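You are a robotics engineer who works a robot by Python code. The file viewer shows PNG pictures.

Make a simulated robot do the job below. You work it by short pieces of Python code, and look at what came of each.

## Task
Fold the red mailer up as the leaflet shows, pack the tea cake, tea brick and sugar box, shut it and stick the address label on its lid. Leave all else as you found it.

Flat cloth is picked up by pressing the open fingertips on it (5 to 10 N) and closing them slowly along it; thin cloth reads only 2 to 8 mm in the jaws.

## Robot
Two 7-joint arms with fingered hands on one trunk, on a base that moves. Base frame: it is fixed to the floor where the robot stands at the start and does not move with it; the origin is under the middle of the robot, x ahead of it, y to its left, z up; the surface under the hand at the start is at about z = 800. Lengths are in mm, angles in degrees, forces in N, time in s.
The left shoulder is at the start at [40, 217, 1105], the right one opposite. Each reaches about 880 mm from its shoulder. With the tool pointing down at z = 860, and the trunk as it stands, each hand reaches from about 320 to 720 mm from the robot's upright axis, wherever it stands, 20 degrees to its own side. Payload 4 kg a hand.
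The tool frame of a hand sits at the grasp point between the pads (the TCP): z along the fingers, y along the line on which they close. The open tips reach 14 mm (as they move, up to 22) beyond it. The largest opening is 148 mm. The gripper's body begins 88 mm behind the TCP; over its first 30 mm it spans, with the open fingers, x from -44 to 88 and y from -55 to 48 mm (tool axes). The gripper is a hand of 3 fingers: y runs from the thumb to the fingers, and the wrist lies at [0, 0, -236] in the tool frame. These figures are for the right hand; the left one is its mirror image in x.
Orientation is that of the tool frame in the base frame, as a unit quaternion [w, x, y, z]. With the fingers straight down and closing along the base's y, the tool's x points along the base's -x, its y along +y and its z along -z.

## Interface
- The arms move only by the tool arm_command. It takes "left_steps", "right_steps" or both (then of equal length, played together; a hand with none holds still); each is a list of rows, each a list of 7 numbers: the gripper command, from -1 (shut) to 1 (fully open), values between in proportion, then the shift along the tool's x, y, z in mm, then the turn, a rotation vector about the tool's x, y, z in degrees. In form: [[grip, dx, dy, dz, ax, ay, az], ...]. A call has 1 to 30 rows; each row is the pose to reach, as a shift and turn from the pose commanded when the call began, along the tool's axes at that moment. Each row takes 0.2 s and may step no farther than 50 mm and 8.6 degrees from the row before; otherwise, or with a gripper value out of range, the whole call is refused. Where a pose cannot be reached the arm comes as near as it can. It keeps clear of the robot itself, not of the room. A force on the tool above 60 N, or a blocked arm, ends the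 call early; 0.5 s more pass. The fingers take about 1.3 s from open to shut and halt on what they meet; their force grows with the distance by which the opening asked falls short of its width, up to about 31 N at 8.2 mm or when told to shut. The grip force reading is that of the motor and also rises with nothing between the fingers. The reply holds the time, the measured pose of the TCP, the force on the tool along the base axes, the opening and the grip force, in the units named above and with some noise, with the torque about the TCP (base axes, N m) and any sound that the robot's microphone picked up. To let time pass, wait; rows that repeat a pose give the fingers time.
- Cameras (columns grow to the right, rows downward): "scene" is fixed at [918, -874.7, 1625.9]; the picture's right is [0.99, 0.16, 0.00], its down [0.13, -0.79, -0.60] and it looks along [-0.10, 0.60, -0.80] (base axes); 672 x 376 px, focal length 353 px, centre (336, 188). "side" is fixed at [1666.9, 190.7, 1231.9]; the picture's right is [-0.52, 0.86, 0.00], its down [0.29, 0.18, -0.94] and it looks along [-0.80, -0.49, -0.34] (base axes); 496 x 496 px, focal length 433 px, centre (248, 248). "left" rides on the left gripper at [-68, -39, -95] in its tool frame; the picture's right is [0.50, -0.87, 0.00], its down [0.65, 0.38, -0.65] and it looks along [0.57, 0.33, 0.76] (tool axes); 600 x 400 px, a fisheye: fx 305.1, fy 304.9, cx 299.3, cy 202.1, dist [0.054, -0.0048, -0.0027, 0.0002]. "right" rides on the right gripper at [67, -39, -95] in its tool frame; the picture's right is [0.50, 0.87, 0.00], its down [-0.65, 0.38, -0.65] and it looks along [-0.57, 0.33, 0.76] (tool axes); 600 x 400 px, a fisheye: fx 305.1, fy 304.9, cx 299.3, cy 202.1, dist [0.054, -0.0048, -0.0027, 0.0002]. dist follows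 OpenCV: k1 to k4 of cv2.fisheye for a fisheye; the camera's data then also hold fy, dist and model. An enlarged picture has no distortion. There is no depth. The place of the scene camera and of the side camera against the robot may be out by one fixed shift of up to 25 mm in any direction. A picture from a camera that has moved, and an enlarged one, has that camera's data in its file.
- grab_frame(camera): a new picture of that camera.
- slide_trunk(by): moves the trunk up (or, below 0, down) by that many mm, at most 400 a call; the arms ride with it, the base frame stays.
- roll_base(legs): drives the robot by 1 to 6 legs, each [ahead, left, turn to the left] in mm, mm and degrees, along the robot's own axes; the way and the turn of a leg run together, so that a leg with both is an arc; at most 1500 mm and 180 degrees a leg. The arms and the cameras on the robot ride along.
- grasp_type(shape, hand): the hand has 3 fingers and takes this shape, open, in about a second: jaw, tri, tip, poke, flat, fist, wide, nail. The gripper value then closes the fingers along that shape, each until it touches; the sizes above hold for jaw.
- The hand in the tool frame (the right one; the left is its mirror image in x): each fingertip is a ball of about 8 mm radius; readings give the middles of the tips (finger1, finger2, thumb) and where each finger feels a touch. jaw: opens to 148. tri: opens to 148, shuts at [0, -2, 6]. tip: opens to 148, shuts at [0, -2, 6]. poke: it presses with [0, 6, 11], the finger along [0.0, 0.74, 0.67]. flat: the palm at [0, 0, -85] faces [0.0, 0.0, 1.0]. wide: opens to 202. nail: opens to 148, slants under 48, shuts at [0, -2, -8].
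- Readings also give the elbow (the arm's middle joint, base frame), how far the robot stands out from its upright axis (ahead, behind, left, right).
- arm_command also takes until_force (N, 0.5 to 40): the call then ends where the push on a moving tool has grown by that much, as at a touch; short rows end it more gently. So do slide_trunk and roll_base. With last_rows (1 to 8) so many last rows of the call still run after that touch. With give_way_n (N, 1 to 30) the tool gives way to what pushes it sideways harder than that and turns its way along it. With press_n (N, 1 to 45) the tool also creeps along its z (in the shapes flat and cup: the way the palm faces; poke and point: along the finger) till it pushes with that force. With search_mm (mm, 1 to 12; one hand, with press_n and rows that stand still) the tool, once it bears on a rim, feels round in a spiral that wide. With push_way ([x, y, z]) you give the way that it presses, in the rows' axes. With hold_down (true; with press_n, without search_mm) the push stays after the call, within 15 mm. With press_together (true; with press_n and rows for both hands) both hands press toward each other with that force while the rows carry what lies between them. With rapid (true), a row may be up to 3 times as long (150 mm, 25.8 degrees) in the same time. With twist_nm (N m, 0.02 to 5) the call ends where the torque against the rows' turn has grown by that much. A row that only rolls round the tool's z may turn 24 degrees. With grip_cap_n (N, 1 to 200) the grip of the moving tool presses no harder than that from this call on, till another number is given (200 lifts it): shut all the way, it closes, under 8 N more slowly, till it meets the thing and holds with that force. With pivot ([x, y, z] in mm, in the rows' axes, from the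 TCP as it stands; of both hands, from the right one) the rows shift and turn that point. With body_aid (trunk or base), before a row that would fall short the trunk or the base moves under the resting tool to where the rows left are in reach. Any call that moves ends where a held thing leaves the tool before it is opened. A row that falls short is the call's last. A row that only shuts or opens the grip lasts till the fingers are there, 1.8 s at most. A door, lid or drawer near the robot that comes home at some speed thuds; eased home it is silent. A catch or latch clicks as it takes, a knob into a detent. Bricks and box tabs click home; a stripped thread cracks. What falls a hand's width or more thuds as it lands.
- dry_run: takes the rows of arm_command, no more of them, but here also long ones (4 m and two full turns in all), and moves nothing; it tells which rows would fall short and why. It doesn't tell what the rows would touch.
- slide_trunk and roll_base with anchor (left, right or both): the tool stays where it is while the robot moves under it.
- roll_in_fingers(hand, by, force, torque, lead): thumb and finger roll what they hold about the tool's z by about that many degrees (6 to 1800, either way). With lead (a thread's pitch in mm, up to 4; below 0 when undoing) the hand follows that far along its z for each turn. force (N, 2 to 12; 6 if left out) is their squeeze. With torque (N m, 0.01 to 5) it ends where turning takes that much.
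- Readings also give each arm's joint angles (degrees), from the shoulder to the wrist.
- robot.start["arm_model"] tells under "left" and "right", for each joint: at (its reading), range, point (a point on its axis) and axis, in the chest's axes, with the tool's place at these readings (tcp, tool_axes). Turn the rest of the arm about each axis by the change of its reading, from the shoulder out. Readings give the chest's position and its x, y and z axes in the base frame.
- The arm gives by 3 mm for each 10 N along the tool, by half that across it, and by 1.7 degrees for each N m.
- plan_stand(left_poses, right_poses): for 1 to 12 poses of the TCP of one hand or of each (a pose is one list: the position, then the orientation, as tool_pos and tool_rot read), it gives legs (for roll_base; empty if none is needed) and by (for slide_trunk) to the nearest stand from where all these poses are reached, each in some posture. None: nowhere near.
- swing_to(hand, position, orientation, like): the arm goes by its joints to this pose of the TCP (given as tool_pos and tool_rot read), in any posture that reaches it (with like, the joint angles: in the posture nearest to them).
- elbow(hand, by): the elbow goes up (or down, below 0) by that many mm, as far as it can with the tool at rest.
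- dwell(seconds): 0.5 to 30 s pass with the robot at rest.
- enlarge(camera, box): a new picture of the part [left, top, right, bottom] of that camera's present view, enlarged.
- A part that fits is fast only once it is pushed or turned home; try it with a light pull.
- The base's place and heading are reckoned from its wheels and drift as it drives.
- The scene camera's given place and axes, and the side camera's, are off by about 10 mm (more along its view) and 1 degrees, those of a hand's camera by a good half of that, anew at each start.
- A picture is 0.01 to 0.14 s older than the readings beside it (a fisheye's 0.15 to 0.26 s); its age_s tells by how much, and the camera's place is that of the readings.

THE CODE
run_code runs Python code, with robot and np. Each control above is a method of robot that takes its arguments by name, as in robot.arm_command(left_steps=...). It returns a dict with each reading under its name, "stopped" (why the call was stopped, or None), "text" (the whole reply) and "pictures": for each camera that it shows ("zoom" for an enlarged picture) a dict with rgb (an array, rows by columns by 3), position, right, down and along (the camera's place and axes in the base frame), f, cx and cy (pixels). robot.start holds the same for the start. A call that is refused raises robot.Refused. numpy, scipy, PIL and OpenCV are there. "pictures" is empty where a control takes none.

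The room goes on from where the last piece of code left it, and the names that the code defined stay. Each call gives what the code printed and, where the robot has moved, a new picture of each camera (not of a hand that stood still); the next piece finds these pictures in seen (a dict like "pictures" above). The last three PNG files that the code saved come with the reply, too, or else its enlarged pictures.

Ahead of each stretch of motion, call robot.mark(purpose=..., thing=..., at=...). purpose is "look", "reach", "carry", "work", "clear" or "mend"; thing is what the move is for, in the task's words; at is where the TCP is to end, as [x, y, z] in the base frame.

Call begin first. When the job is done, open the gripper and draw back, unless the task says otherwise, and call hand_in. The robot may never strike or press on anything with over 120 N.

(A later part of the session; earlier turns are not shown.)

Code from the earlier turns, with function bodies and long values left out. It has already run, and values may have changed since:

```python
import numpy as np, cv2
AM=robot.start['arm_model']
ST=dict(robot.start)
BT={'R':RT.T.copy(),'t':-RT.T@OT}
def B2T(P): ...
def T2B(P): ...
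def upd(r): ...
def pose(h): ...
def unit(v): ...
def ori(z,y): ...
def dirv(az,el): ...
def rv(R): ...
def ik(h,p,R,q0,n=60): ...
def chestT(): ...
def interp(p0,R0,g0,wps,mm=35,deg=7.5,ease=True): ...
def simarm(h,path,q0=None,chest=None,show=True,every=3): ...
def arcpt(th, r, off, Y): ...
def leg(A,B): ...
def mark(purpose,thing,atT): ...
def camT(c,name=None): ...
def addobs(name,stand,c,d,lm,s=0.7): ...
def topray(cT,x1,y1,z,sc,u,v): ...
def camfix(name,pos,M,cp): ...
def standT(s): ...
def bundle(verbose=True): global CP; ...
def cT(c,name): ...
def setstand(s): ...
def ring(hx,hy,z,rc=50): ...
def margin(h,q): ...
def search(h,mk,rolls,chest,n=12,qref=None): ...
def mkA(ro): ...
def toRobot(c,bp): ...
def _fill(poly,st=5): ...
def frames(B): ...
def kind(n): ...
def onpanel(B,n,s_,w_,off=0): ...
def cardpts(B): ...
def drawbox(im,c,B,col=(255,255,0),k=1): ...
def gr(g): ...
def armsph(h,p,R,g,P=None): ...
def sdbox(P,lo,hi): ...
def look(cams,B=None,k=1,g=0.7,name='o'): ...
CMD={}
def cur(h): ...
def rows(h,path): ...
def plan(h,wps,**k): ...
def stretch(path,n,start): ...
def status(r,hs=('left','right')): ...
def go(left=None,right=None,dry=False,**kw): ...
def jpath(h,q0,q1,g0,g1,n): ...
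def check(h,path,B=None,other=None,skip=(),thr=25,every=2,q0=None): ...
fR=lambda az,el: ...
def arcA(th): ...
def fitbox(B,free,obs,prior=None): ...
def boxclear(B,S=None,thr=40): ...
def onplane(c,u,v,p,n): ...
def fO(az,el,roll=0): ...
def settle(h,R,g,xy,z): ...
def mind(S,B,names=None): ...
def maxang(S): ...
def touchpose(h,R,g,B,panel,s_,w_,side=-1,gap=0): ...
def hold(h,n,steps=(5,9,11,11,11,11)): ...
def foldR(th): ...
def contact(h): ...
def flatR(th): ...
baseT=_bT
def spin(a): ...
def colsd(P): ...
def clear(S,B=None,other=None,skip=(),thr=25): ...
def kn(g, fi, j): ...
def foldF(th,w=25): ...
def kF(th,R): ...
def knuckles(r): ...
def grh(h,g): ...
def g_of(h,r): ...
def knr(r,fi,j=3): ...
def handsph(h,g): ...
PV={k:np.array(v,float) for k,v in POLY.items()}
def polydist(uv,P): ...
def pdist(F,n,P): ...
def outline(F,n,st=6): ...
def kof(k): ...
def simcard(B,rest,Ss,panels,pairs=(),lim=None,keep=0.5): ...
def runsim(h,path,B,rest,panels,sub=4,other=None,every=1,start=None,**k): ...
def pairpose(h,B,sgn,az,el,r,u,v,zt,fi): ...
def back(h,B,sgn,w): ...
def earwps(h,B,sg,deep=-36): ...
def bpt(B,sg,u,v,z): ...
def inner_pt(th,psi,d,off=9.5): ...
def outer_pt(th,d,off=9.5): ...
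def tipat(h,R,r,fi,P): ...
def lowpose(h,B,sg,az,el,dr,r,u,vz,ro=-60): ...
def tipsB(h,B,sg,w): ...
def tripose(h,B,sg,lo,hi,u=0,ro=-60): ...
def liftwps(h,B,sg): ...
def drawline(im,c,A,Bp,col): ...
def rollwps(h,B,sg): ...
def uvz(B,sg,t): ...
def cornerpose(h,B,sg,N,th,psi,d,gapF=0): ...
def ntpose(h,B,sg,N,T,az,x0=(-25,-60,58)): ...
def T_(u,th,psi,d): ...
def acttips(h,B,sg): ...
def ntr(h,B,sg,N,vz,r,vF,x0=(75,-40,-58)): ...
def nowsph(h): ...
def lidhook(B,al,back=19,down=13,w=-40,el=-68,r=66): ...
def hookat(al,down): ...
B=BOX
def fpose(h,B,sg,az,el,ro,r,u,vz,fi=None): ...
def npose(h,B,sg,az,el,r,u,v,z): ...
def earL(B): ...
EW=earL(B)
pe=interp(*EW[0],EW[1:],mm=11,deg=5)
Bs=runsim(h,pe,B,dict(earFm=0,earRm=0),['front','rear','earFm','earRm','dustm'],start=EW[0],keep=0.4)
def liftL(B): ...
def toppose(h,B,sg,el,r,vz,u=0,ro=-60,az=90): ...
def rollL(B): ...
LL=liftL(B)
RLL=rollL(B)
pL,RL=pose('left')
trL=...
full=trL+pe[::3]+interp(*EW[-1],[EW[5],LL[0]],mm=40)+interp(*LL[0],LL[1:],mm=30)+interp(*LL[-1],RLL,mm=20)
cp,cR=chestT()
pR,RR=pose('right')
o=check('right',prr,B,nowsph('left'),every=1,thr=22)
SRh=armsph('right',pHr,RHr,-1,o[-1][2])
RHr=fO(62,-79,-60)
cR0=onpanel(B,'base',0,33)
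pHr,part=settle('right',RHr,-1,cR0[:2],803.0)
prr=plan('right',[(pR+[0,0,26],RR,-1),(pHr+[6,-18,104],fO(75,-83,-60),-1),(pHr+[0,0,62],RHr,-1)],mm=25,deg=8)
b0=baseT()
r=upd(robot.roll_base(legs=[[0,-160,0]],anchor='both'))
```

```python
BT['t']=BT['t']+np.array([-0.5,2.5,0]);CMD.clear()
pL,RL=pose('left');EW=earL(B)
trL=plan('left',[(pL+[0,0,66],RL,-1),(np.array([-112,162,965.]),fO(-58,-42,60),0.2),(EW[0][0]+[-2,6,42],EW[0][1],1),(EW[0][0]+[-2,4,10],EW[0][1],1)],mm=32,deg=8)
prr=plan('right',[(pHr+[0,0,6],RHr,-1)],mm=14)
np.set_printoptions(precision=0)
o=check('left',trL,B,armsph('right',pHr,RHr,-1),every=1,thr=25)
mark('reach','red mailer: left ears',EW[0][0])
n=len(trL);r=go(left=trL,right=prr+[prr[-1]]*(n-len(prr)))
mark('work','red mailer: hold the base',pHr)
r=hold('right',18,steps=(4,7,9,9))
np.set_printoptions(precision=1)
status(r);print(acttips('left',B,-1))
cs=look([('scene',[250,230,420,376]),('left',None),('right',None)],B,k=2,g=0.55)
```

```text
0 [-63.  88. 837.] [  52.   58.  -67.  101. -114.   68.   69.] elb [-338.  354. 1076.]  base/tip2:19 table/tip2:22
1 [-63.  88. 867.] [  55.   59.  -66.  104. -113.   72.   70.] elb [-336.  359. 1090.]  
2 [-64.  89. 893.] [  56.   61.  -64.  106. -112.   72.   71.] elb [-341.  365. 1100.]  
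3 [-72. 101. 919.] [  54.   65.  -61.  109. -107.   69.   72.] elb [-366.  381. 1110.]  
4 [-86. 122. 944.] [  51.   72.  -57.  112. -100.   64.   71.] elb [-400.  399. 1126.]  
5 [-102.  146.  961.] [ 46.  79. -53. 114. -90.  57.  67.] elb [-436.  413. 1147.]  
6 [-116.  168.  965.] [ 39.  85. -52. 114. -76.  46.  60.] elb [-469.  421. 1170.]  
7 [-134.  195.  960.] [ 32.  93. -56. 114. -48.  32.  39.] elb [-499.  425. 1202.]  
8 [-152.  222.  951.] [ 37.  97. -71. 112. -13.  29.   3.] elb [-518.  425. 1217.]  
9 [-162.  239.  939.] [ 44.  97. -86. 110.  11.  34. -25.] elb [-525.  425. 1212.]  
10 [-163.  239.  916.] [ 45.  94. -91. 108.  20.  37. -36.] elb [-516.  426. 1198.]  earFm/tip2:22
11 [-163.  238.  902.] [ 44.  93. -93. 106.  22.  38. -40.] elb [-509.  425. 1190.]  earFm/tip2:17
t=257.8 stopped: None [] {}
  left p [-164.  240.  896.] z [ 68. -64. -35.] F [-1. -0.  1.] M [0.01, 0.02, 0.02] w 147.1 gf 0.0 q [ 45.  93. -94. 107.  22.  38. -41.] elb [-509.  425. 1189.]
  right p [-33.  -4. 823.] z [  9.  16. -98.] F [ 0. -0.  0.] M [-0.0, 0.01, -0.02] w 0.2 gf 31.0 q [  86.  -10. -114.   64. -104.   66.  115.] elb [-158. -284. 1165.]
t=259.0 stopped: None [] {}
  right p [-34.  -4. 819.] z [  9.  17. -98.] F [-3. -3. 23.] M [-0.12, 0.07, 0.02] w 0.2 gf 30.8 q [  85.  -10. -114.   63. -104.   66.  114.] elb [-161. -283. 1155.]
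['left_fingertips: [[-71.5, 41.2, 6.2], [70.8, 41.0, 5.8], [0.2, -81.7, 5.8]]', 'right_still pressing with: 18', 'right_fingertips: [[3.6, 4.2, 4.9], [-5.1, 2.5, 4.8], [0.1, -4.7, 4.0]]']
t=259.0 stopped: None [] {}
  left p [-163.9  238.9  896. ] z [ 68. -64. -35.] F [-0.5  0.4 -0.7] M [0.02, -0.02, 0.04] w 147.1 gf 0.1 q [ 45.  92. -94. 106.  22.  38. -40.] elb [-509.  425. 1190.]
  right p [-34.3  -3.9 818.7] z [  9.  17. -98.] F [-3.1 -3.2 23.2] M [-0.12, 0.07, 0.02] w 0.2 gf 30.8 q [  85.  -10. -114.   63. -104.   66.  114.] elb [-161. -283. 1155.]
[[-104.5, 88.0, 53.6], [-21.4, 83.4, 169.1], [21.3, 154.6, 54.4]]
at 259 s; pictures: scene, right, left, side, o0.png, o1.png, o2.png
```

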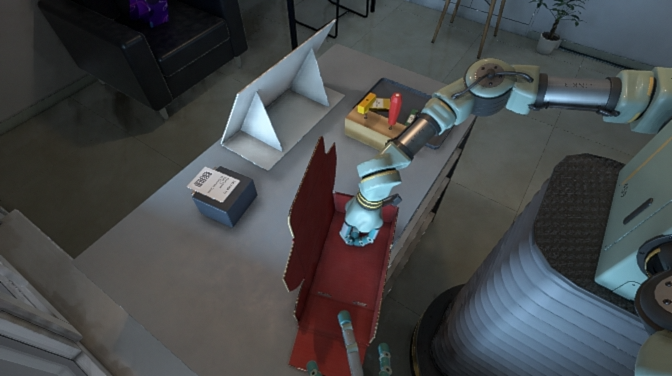

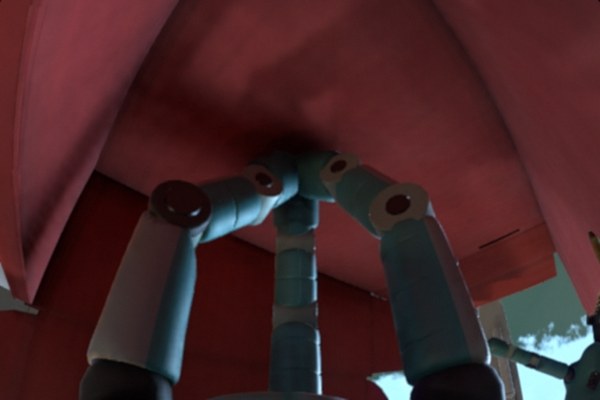

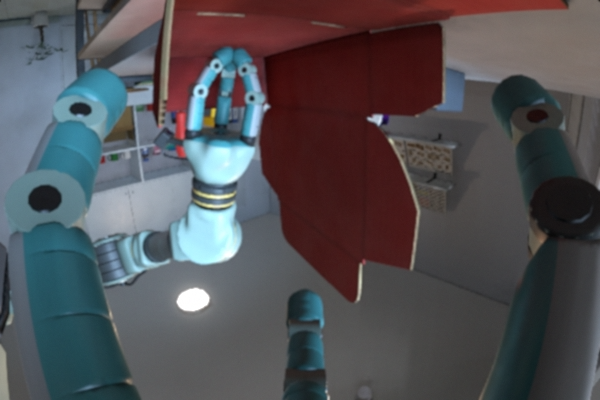

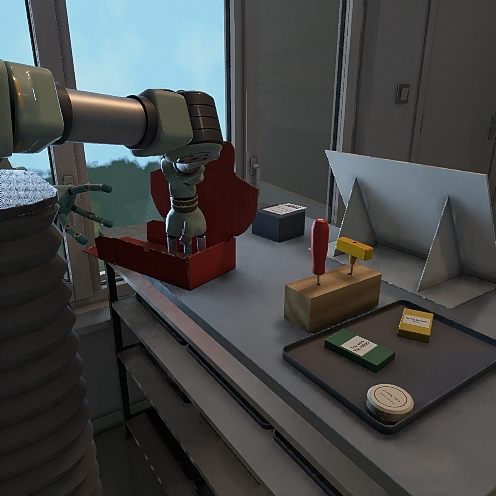

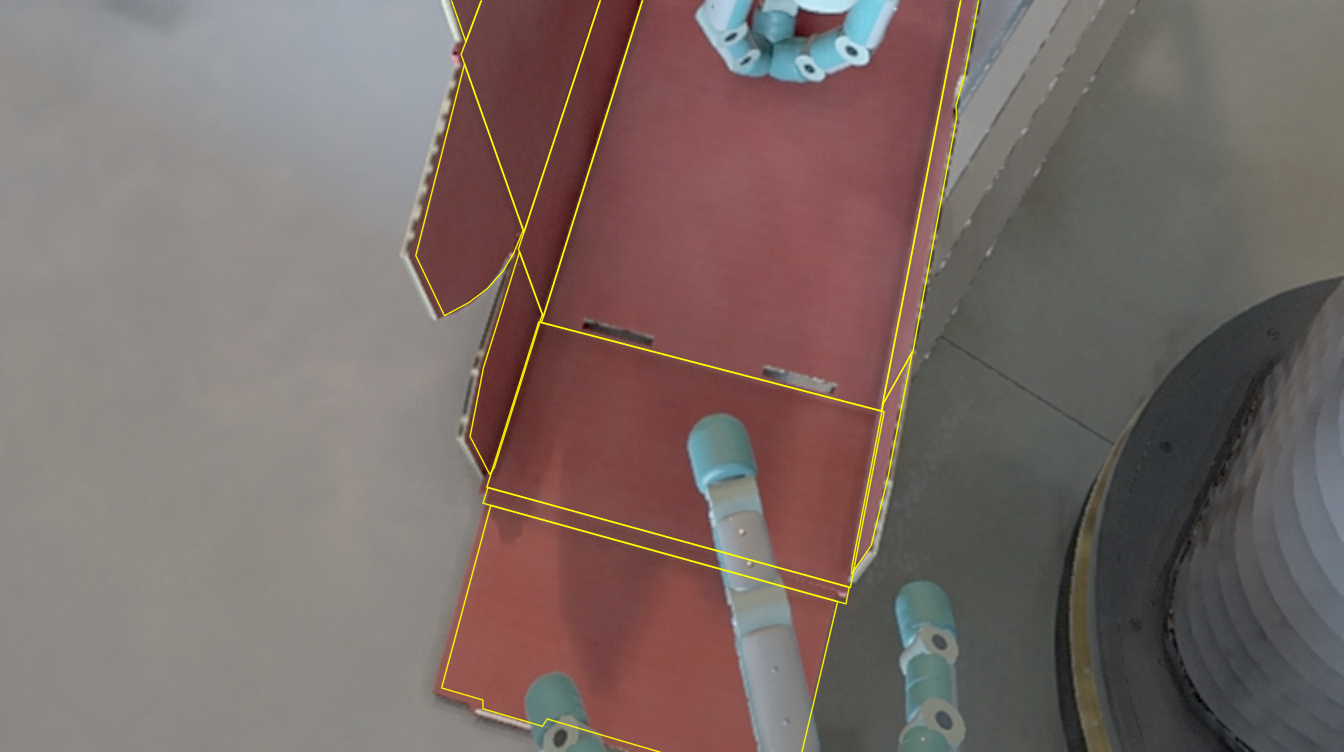

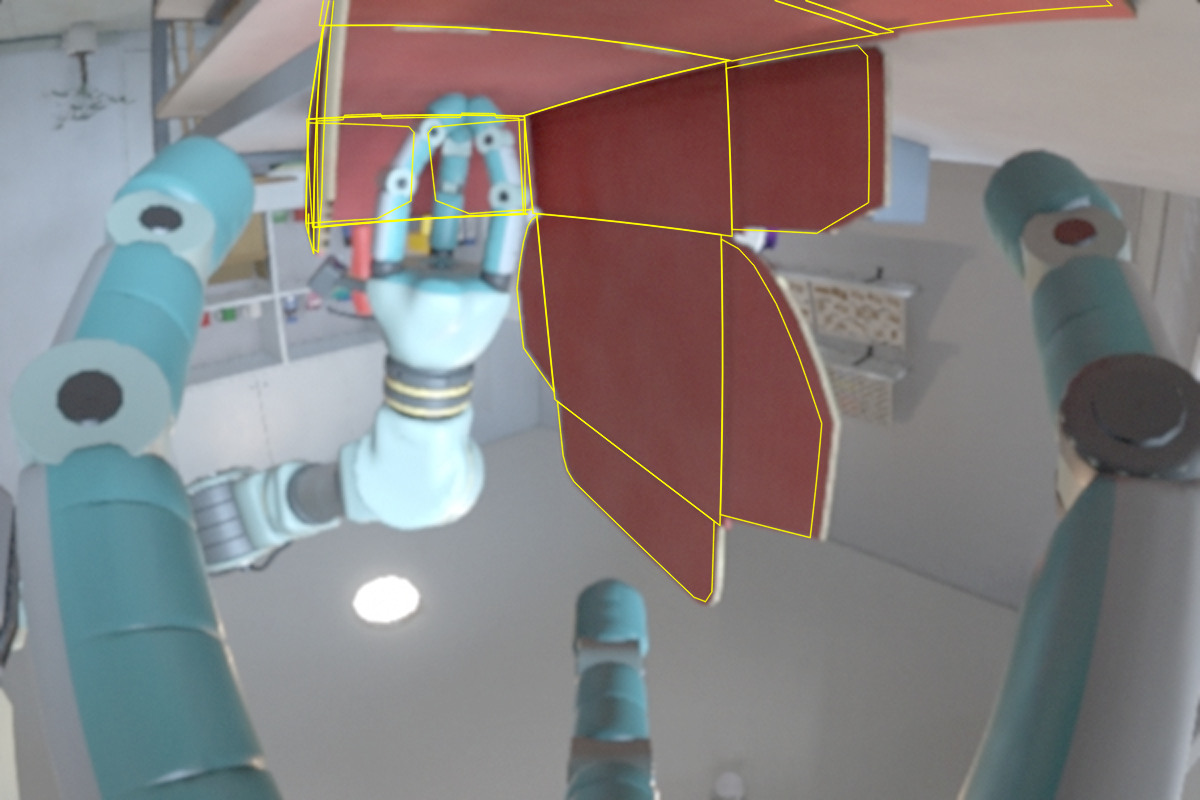

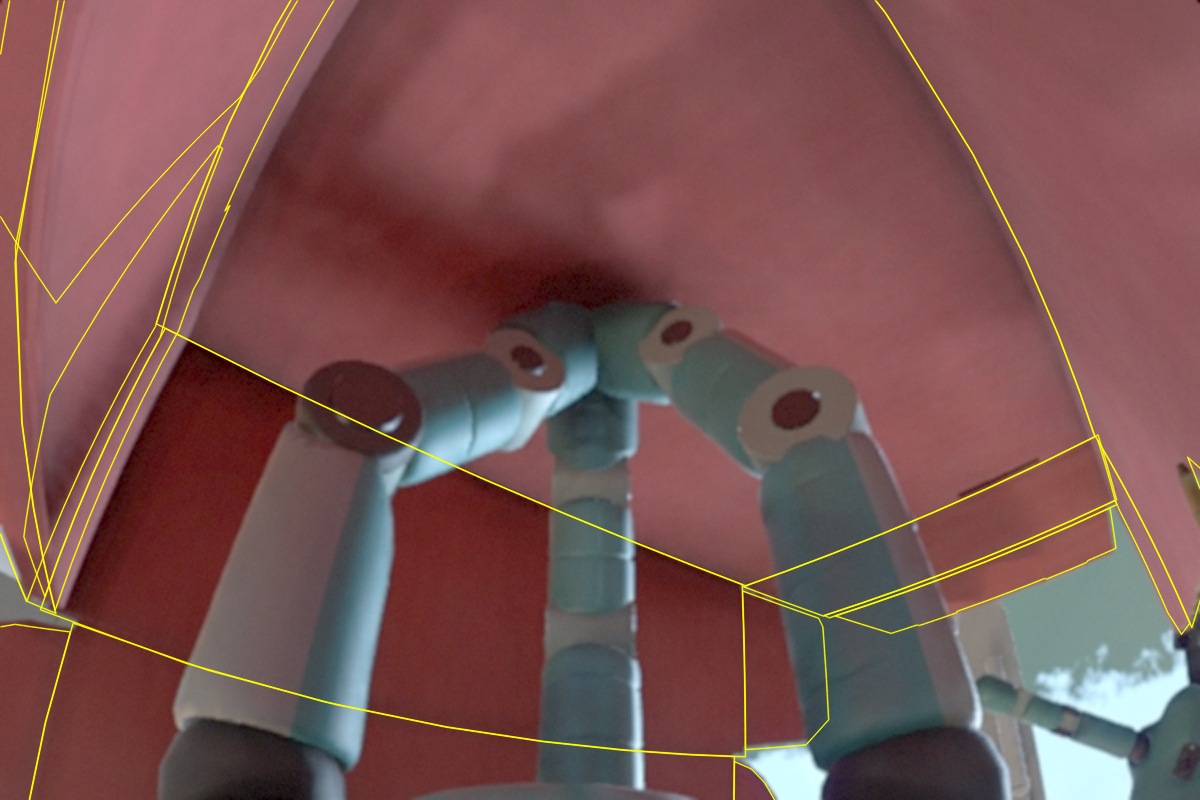

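```python
a_,b_,c_=cs
obs=[(b_,887/2,207/2,'earRm',74,56),(b_,884/2,54/2,'earRm',74,7),(b_,331/2,200/2,'earFm',74,56),(b_,1136/2,17/2,'innerm',72.5,-72.5),(b_,825/2,540/2,'dustm',65,123),(b_,393/2,28/2,'base',56,-115.7,1.5),(b_,690/2,55/2,'base',-56,-115.7,1.5),
(a_,435/2,692/2,'innerm',72.5,-72.5),(a_,459/2,438/2,'earRm',74,56),(a_,584/2,324/2,'base',-56,-115.7,1.5),(a_,836/2,390/2,'base',56,-115.7,1.5),(a_,876/2,556/2,'earFm',74,56)]
B2=fitbox(B,['x','y','yaw','front','rear'],obs)
B3=fitbox(B,['x','y','yaw'],obs[:7])
for b in (B2,B3): print(uvz(B,-1,bpt(b,-1,0,30,0)))
BOX=dict(B2);B=BOX;EW=earL(B)
pa=plan('left',EW[1:6],mm=11,deg=5)
Bs=runsim('left',pa,B,dict(earFm=0,earRm=0),['front','rear','earFm','earRm','dustm'],keep=0.4,every=2)
np.set_printoptions(precision=0)
o=check('left',pa,None,nowsph('right'),every=3,thr=30)
```

```text
{'x': np.float64(-51.9), 'y': np.float64(32.7), 'yaw': np.float64(198.9), 'front': np.float64(83.0), 'rear': np.float64(83.9)} res [2.1 1.5 2.5 2.9 1.6 1.4 1.9 1.7 2.  1.5 3.6 2.6]
{'x': np.float64(-55.1), 'y': np.float64(35.1), 'yaw': np.float64(198.0)} res [1.2 0.6 0.9 2.1 1.5 1.2 0.9]
[ 1.9 34.   0. ]
[ 1.8 37.3  0. ]
0 [-161.  230.  899.] r82 {'earFm': 0, 'earRm': 0}
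2 [-151.  212.  891.] r82 {'earFm': 0, 'earRm': 0}
4 [-135.  210.  890.] r82 {'earFm': 5, 'earRm': 0} earFm/tip2(50,48,-1)
6 [-113.  211.  890.] r82 {'earFm': 29, 'earRm': 0} earFm/tip2(49,46,-1)
8 [-90. 209. 890.] r82 {'earFm': 48, 'earRm': 0} earFm/tip2(55,44,-1)
10 [-77. 201. 890.] r82 {'earFm': 55, 'earRm': 0} earFm/tip2(59,43,-1)
12 [-77. 192. 890.] r82 {'earFm': 52, 'earRm': 1} earFm/tip2(59,43,-1) earRm/th(75,60,-1)
14 [-95. 183. 889.] r79 {'earFm': 39, 'earRm': 22} earFm/tip2(49,45,-1) earRm/tipT(45,47,-1)
15 [-101.  181.  888.] r78 {'earFm': 33, 'earRm': 29} earFm/tip2(47,46,-1) earRm/tipT(45,46,-1)
0 [-161.  230.  899.] [ 45.  92. -93. 107.  24.  35. -41.] elb [-507.  429. 1185.]  
3 [-144.  210.  890.] [ 46.  88. -93. 108.  28.  31. -42.] elb [-491.  427. 1169.]  
6 [-113.  211.  890.] [ 50.  84. -93. 101.  14.  34. -28.] elb [-469.  423. 1156.]  
9 [-80. 205. 890.] [ 58.  77. -95.  89.  -6.  45. -16.] elb [-428.  412. 1139.]  
12 [-77. 192. 890.] [ 63.  71. -98.  78. -20.  63. -16.] elb [-392.  399. 1130.]  table/cam:28
15 [-101.  181.  888.] [ 62.  72. -98.  81. -22.  64. -18.] elb [-399.  402. 1132.]  table/cam:29
at 259 s; pictures: none, as the robot has not moved
```

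```python
import inspect
cs=look([('scene',[230,130,450,376]),('side',[60,130,280,330]),('left',None)],B,k=1)
for w in EW: print(np.round(w[0]),round(w[2],2))
```

```text
[-161.  238.  892.] 1.0
[-145.  210.  890.] 1.0
[-106.  212.  890.] 1.0
[-77. 202. 890.] 1.0
[-77. 194. 890.] 1.0
[-101.  181.  888.] 0.89
[-101.  177.  880.] 0.46
[-98. 167. 872.] 0.08
[-87. 134. 870.] 0.05
[-78. 109. 870.] 0.05
at 259 s; pictures: o0.png, o1.png, o2.png
```

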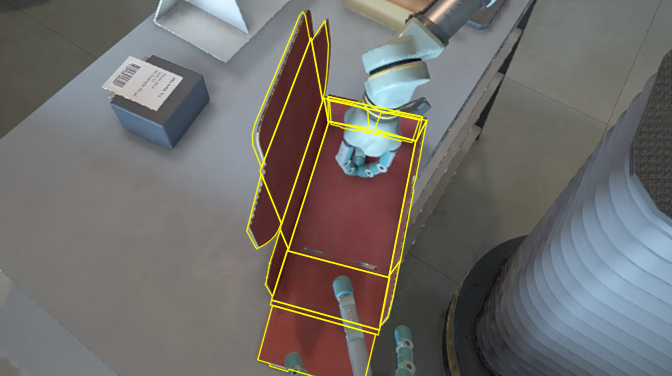

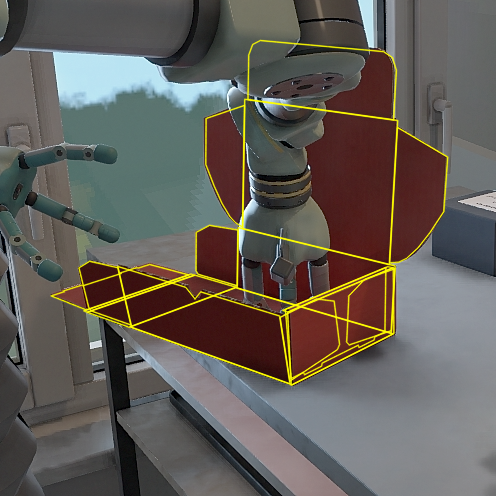

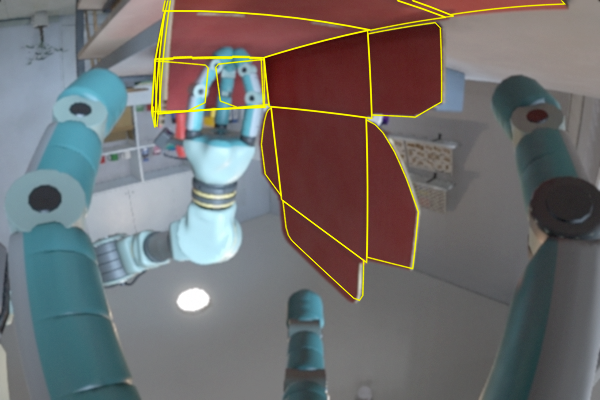

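```python
pa=plan('left',EW[1:6],mm=11,deg=5)
mark('work','left ears of the red mailer',EW[5][0])
r=go(left=pa)
print(acttips('left',B,-1))
cs=look([('scene',[230,230,420,376]),('side',[60,130,280,330]),('left',None)],None,k=1)
```

```text
t=262.7 stopped: None [] {'left_touch': [[-54.7, 30.6, 13.6], None, [-0.6, -65.5, 11.4]]}
  left p [-101.  181.  880.] z [ 30. -89. -35.] F [1. 0. 1.] M [0.01, -0.05, 0.0] w 133.0 gf 4.8 q [  63.   73. -101.   81.  -21.   65.  -20.] elb [-393.  399. 1135.]
[[-58.0, 39.5, 44.1], [1.4, 3.6, 137.0], [64.6, 39.7, 41.6]]
at 263 s; pictures: scene, left, side, o0.png, o1.png, o2.png
```

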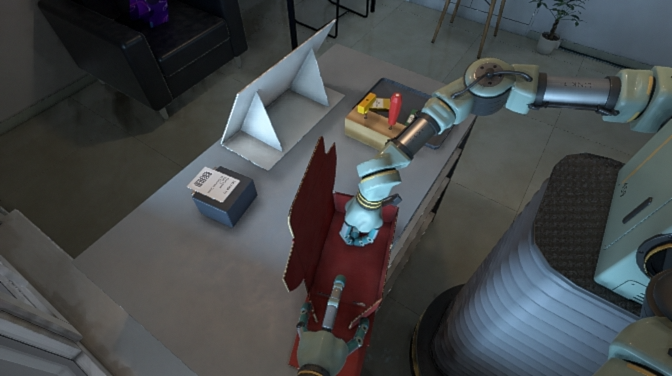

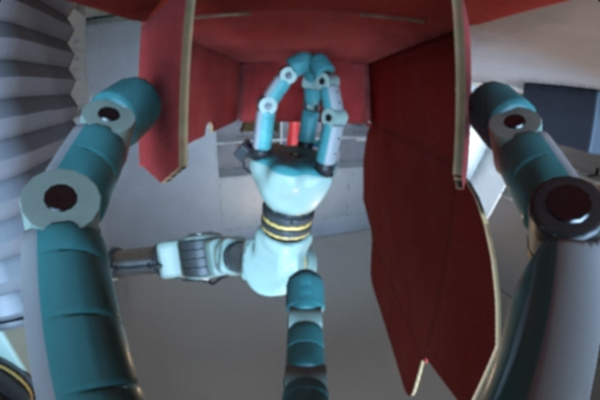

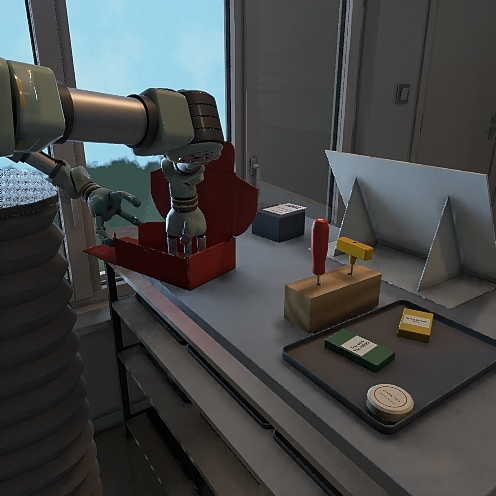

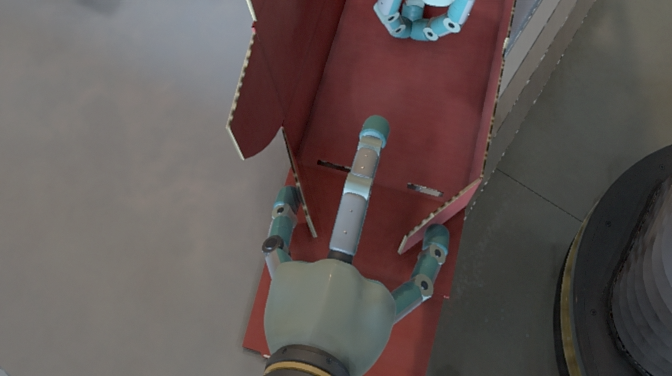

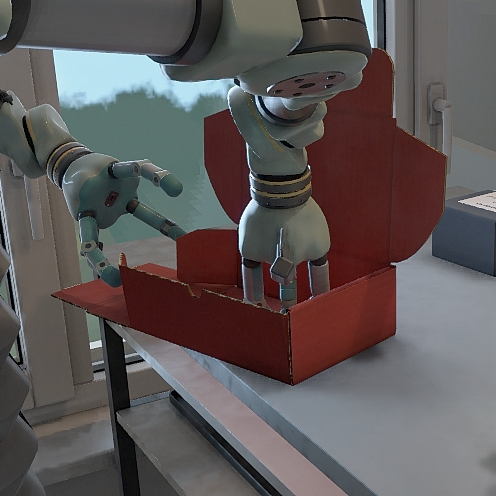

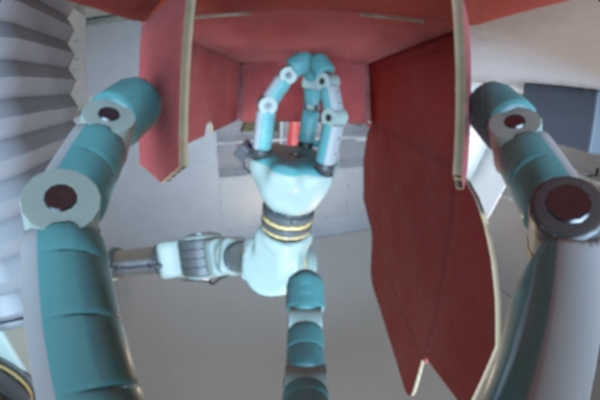

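```python
pa=stretch(plan('left',EW[6:8],mm=11,deg=5),14,cur('left'))
mark('work','left ears of the red mailer',EW[7][0])
r=go(left=pa)
print(acttips('left',B,-1))
cs=look([('scene',[230,230,420,376]),('left',None)],None,k=1)
```

```text
t=266.0 stopped: None [] {'left_touch': [[-38.3, 24.8, 13.1], None, [0.8, -44.0, 10.6]]}
  left p [-99. 170. 864.] z [ 29. -87. -40.] F [-1.  2.  1.] M [0.02, 0.0, -0.04] w 79.6 gf 0.0 q [  64.   71. -102.   83.  -22.   59.  -16.] elb [-388.  395. 1132.]
[[-42.2, 28.4, 38.7], [0.0, 0.1, 103.0], [40.9, 27.3, 38.2]]
at 266 s; pictures: scene, left, side, o0.png, o1.png
```

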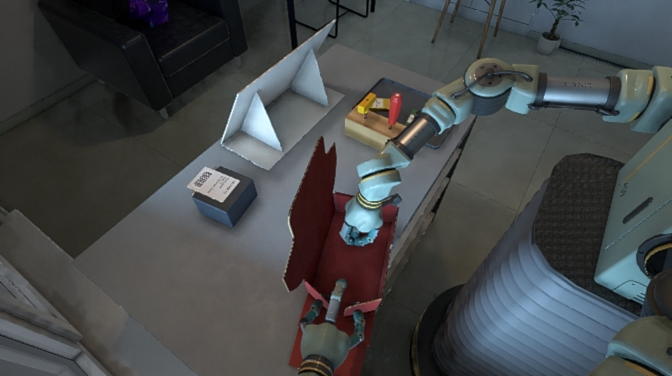

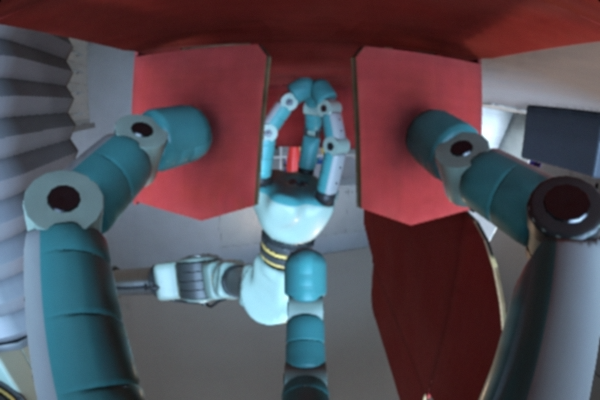

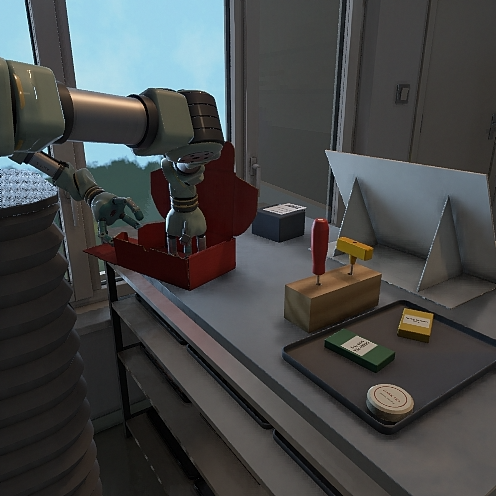

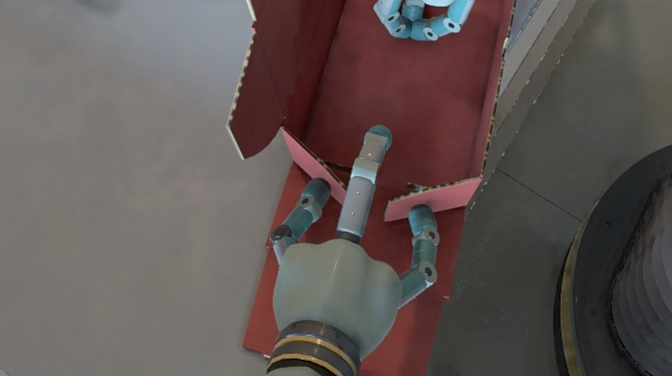

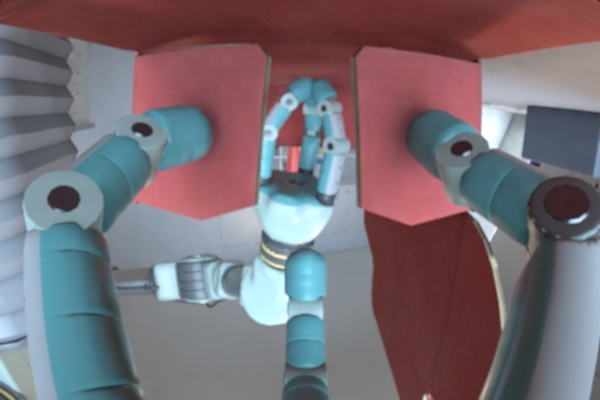

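```python
print(CMD.get('left'),pose('left'))
CMD.pop('left',None)
EW2=[npose('left',B,-1,90,-25,47,-41,-10,43),npose('left',B,-1,90,-25,47,-41,-33,43)]
pa=plan('left',EW2,mm=9,deg=5)
mark('work','left ears of the red mailer',EW2[-1][0])
r=go(left=pa)
print(acttips('left',B,-1))
cs=look([('scene',[230,230,420,376]),('left',None)],None,k=1)
```

```text
(array([-98., 167., 872.]), array([[ 1., -1.,  0.],
       [-0., -0., -1.],
       [ 1.,  0., -0.]]), np.float64(0.08108108108108114)) (array([-99., 170., 864.]), array([[ 1., -1.,  0.],
       [-0., -0., -1.],
       [ 1.,  0., -0.]]))
t=268.9 stopped: None [] {'left_touch': [[-39.1, 27.8, 16.2], None, [5.3, -50.7, 13.7]]}
  left p [-79. 111. 868.] z [ 29. -86. -42.] F [-1. -0.  1.] M [-0.01, 0.0, 0.04] w 78.1 gf 0.0 q [  66.   68. -102.   90.  -22.   46.   -6.] elb [-369.  384. 1131.]
[[-41.1, -33.5, 42.0], [-0.6, -63.1, 106.2], [40.3, -34.3, 42.3]]
at 269 s; pictures: scene, left, side, o0.png, o1.png
```

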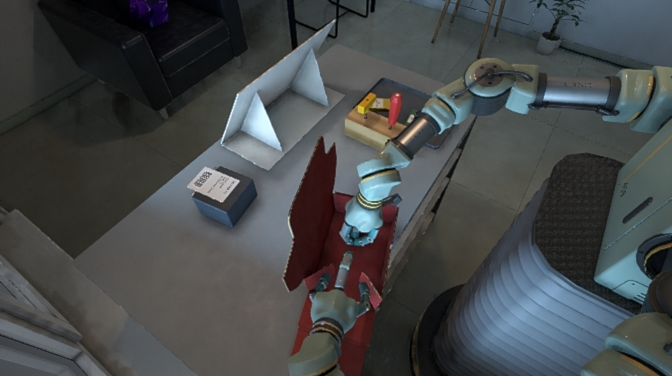

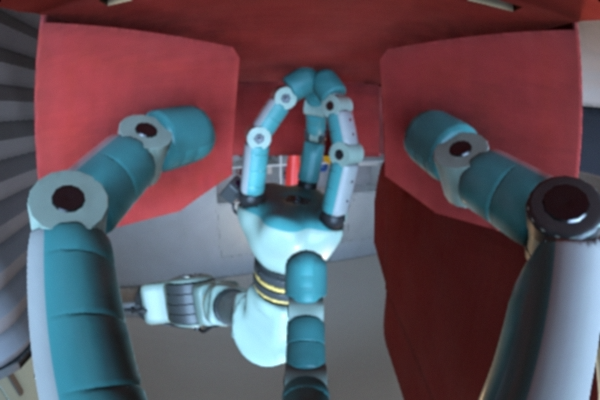

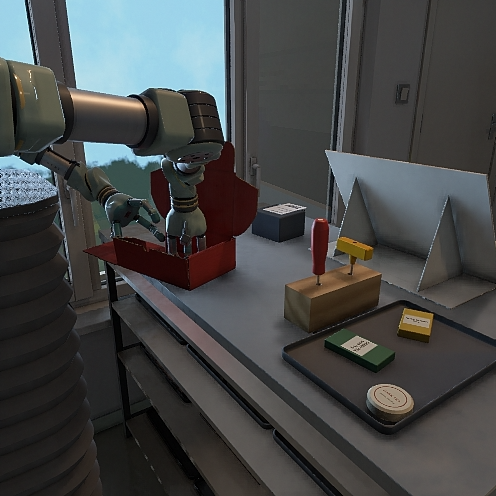

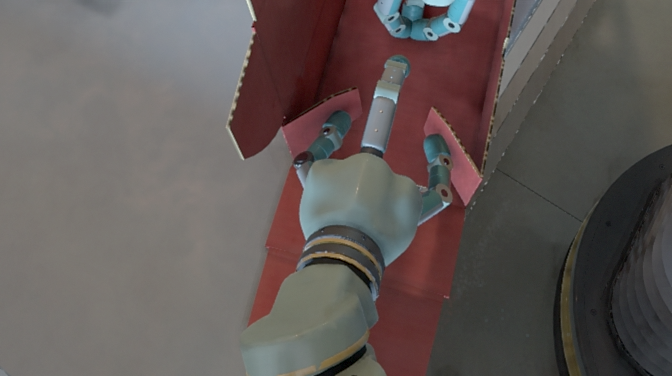

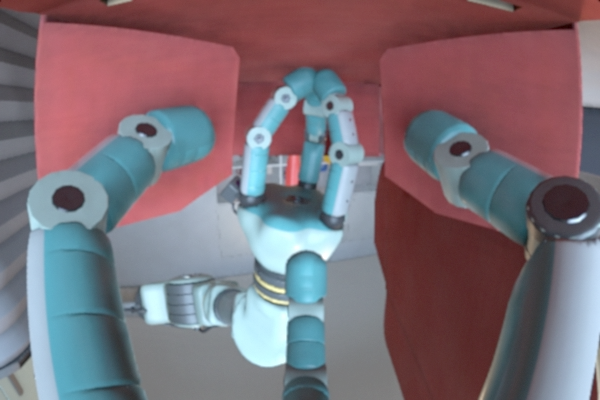

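```python
r=robot.dwell(seconds=14); upd(r); status(r)
LL=liftL(B)
for w in LL: print(np.round(w[0]),round(w[2],2),tipsB('left',B,-1,w))
RLL=rollL(B)
for w in RLL: print(np.round(w[0]),round(w[2],2),tipsB('left',B,-1,w))
print(PV)
```

```text
t=283.0 stopped: None [] {'left_touch': [[-39.6, 26.4, 15.2], None, [5.0, -50.8, 13.5]]}
  left p [-79. 111. 867.] z [ 29. -86. -42.] F [-0.  1. -1.] M [0.03, 0.04, 0.0] w 79.0 gf 0.0 q [  66.   68. -102.   90.  -22.   46.   -6.] elb [-369.  384. 1131.]
  right p [-34.  -4. 819.] z [  9.  17. -98.] F [-2. -2. 18.] M [-0.08, 0.07, 0.0] w 0.2 gf 31.4 q [  85.  -10. -114.   63. -105.   66.  115.] elb [-164. -282. 1157.]
[-262.  257.  738.] 0.51 (-84 170 -16) (-173 116 -53) (-111 174 -124)
[-223.  229.  737.] 0.51 (-58 130 -16) (-146 77 -57) (-82 137 -124)
[-221.  236.  777.] 0.51 (-56 130 27) (-144 84 -23) (-73 148 -81)
[-214.  239.  816.] 0.51 (-52 118 68) (-140 91 6) (-59 153 -37)
[-196.  233.  851.] 0.51 (-44 94 104) (-128 90 32) (-35 144 6)
[-163.  221.  874.] 0.54 (-28 62 128) (-103 84 47) (4 117 35)
[-125.  204.  885.] 0.57 (-10 29 139) (-72 69 52) (42 78 50)
[-106.  178.  888.] 0.57 (-4 -2 142) (-61 43 54) (53 43 54)
[-99. 158. 884.] 0.57 (-4 -24 138) (-61 21 50) (53 21 50)
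[-94. 144. 873.] 0.57 (-4 -41 126) (-61 8 40) (53 8 40)
[-94. 143. 867.] 0.56 (-4 -55 107) (-61 15 38) (53 15 38)
[-93. 140. 857.] 0.42 (-4 -61 84) (-56 15 34) (48 15 34)
[-93. 140. 847.] 0.16 (-4 -56 60) (-48 14 30) (40 14 30)
[-93. 140. 840.] -0.12 (-4 -48 43) (-39 11 27) (31 11 27)
[-94. 143. 833.] -0.43 (-4 -34 30) (-29 10 24) (21 10 24)
[-95. 147. 830.] -0.72 (-4 -18 22) (-20 10 22) (12 10 22)
{'base': array([[ -78., -122.],
       [  78., -122.],
       [  78.,  122.],
       [ -78.,  122.]]), 'front': array([[   0., -119.],
       [  74., -119.],
       [  74.,  -11.],
       [  63.,    0.],
       [  74.,   11.],
       [  74.,  119.],
       [   0.,  119.]]), 'rear': array([[   0., -119.],
       [  75., -119.],
       [  75.,  119.],
       [   0.,  119.]]), 'lid': array([[   0., -111.],
       [ 152., -111.],
       [ 152.,  111.],
       [   0.,  111.]]), 'tuck': array([[   0., -106.],
       [  50., -106.],
       [  62., -100.],
       [  67.,  -88.],
       [  67.,   88.],
       [  62.,  100.],
       [  50.,  106.],
       [   0.,  106.]]), 'ear': array([[ 0.,  3.],
       [70.,  3.],
       [74.,  7.],
       [74., 56.],
       [50., 69.],
       [ 0., 72.]]), 'dust': array([[  0.,   2.],
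       [ 12.,   5.],
       [ 22.,  11.],
       [ 36.,  25.],
       [ 50.,  44.],
       [ 65.,  68.],
       [ 65., 123.],
       [  0., 145.]]), 'side': array([[  0., -80.],
       [ 75., -80.],
       [ 75.,  80.],
       [  0.,  80.]]), 'strip': array([[  0., -79.],
       [  7., -79.],
       [  7.,  79.],
       [  0.,  79.]]), 'inner': array([[  0., -76.],
       [ 72., -72.],
       [ 72., -55.],
       [ 76., -54.],
       [ 76., -29.],
       [ 72., -28.],
       [ 72.,  28.],
       [ 76.,  29.],
       [ 76.,  54.],
       [ 72.,  55.],
       [ 72.,  72.],
       [  0.,  76.]])}
at 283 s; pictures: scene, side
```

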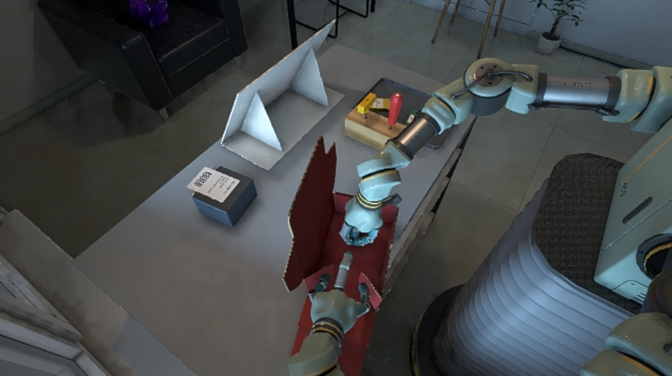

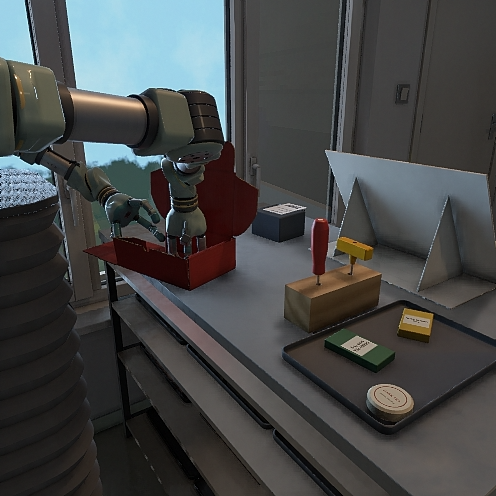

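```python
B2=dict(B,earFm=78,earRm=78)
h='left';sg=-1
WD=[npose('left',B,-1,90,-25,47,-41,20,46),
    fpose(h,B,sg,82,-22,-54,52,-18,(75,125)),
    fpose(h,B,sg,68,-16,-38,60,-62,(165,112)),
    fpose(h,B,sg,58,-11,-24,64,-104,(205,45)),
    fpose(h,B,sg,55,-10,-20,64,-96,(185,-12))]
for w in WD: print(np.round(w[0]),round(w[2],2),tipsB('left',B,-1,w))
pa=plan('left',WD+LL[:2],mm=30,deg=7)
o=check('left',pa,B2,nowsph('right'),every=1,thr=20)
```

```text
[-97. 162. 871.] 0.05 (-0 -10 110) (-41 20 46) (40 20 46)
[-149.  233.  881.] 0.19 (-18 75 125) (-74 95 57) (14 111 49)
[-234.  285.  862.] 0.41 (-62 165 112) (-145 151 50) (-59 197 13)
[-292.  289.  797.] 0.51 (-104 205 45) (-194 159 1) (-125 217 -63)
[-278.  267.  742.] 0.51 (-96 185 -12) (-185 131 -49) (-123 189 -120)
0 [-84. 129. 869.] [  66.   68. -102.   87.  -23.   50.   -7.] elb [-374.  391. 1129.]  earFm/f2:-7 earRm/th:-6 innerm/cam:15 table/cam:18
1 [-94. 157. 871.] [  65.   71. -102.   85.  -24.   55.  -10.] elb [-386.  397. 1134.]  earFm/tip2:-2 earRm/tipT:-2 innerm/cam:17
2 [-107.  182.  874.] [  64.   74. -101.   85.  -22.   57.  -12.] elb [-406.  405. 1139.]  innerm/cam:19
3 [-124.  206.  878.] [  62.   78. -101.   86.  -19.   59.  -14.] elb [-428.  412. 1146.]  
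4 [-143.  228.  881.] [  59.   81. -101.   87.  -16.   60.  -16.] elb [-450.  418. 1154.]  
5 [-164.  246.  880.] [  56.   85. -101.   88.  -10.   61.  -19.] elb [-469.  423. 1160.]  
6 [-187.  264.  876.] [  52.   87. -103.   88.   -3.   63.  -24.] elb [-486.  425. 1167.]  
7 [-212.  278.  870.] [  48.   89. -106.   89.    5.   66.  -28.] elb [-499.  426. 1172.]  
8 [-234.  285.  862.] [  45.   90. -109.   90.   12.   68.  -33.] elb [-507.  427. 1175.]  
9 [-258.  287.  846.] [  41.   89. -113.   90.   19.   74.  -40.] elb [-505.  426. 1168.]  
10 [-282.  289.  822.] [  36.   85. -117.   88.   24.   82.  -47.] elb [-497.  423. 1148.]  
11 [-292.  289.  797.] [  32.   81. -119.   84.   29.   90.  -51.] elb [-486.  417. 1120.]  
12 [-288.  282.  767.] [  29.   75. -120.   79.   32.   93.  -52.] elb [-474.  407. 1089.]  
13 [-279.  268.  743.] [  27.   70. -120.   77.   36.   94.  -53.] elb [-464.  397. 1063.]  
14 [-256.  253.  738.] [  30.   69. -119.   78.   39.   90.  -52.] elb [-454.  393. 1058.]  innerm/tip1:11
15 [-233.  236.  737.] [  32.   68. -119.   80.   41.   85.  -52.] elb [-444.  389. 1056.]  innerm/f1:4
16 [-223.  229.  737.] [  33.   67. -119.   80.   43.   83.  -52.] elb [-440.  388. 1055.]  innerm/f1:-0
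at 283 s; pictures: none, as the robot has not moved
```

```python
pa=plan('left',WD[:2],mm=25,deg=7)
mark('clear','left ears of the red mailer',WD[1][0])
r=go(left=pa)
print(acttips('left',B,-1))
cs=look([('scene',[230,230,420,376]),('left',None),('side',[60,130,280,330])],B2,k=1)
```

```text
t=285.1 stopped: None [] {}
  left p [-149.  232.  881.] z [ 42. -82. -38.] F [ 0. -1.  1.] M [-0.03, 0.01, -0.01] w 87.2 gf 0.1 q [  62.   84. -104.   89.  -14.   59.  -17.] elb [-456.  419. 1158.]
[[-75.0, 93.9, 57.6], [-18.1, 74.8, 125.1], [13.3, 110.5, 50.2]]
at 285 s; pictures: scene, left, side, o0.png, o1.png, o2.png
```

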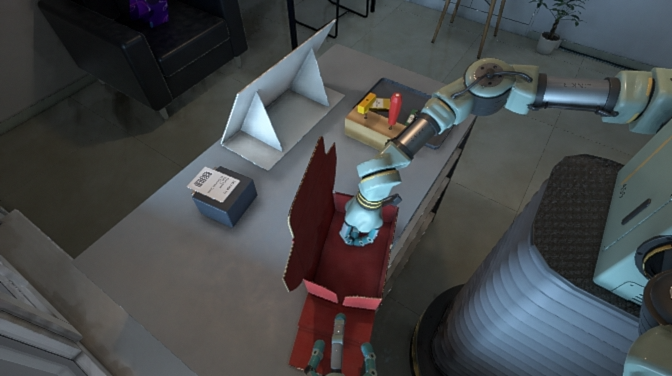

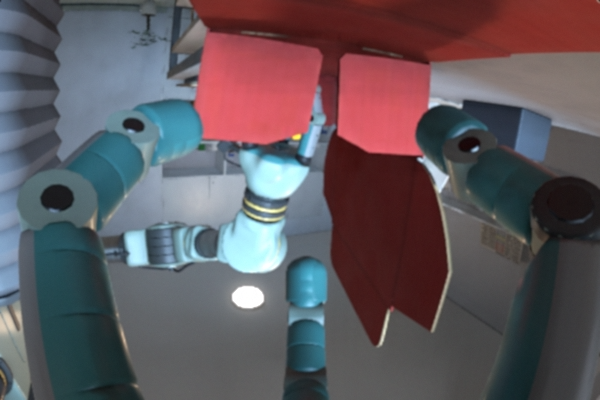

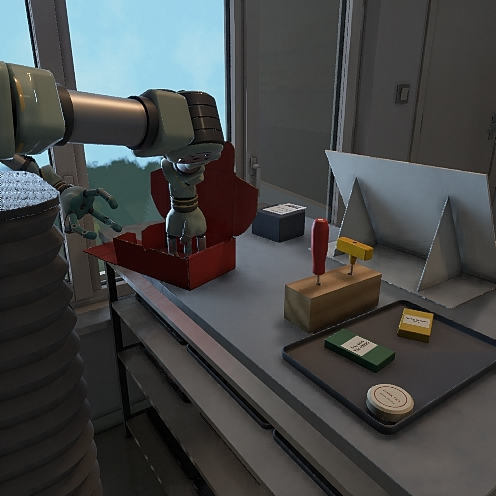

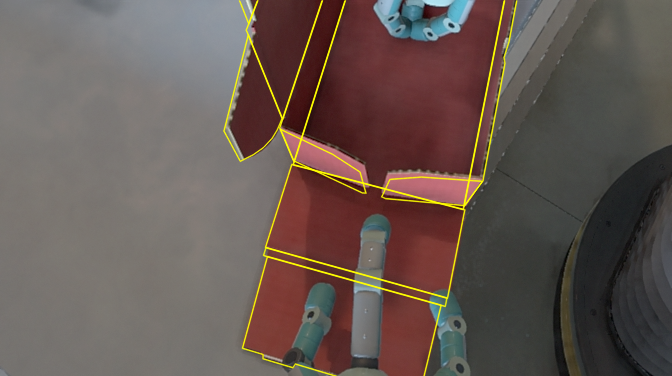

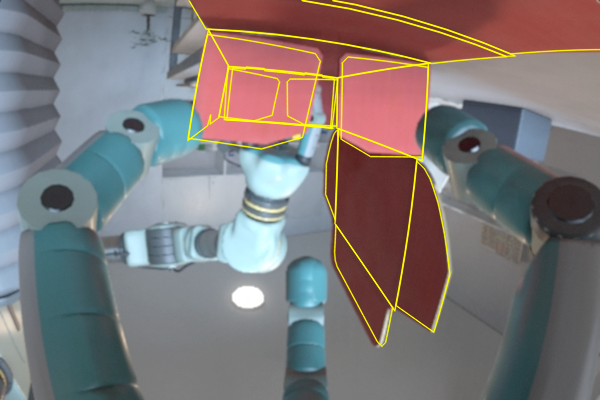

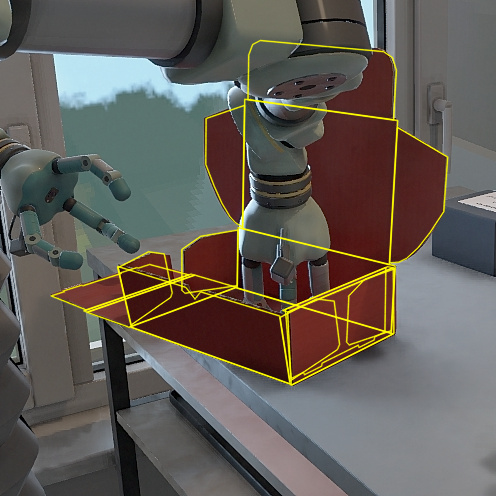

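```python
B=dict(B,earFm=82,earRm=82,front=84.5,rear=84.5);BOX=B
pa=plan('left',WD[2:]+LL[:2],mm=30,deg=7)
mark('reach','left side flap of the red mailer',LL[1][0])
r=go(left=pa)
print(acttips('left',B,-1))
cs=look([('scene',[230,230,420,376]),('left',None),('side',[20,150,240,370])],B,k=1)
```

```text
t=287.9 stopped: None [] {}
  left p [-222.  227.  736.] z [ 80. -58. -17.] F [ 0.  0. -1.] M [-0.02, 0.04, 0.0] w 110.2 gf 0.0 q [  33.   67. -119.   81.   43.   84.  -53.] elb [-436.  384. 1054.]
[[-146.0, 74.7, -58.0], [-57.4, 127.5, -16.5], [-81.2, 134.2, -124.5]]
at 288 s; pictures: scene, left, side, o0.png, o1.png, o2.png
```

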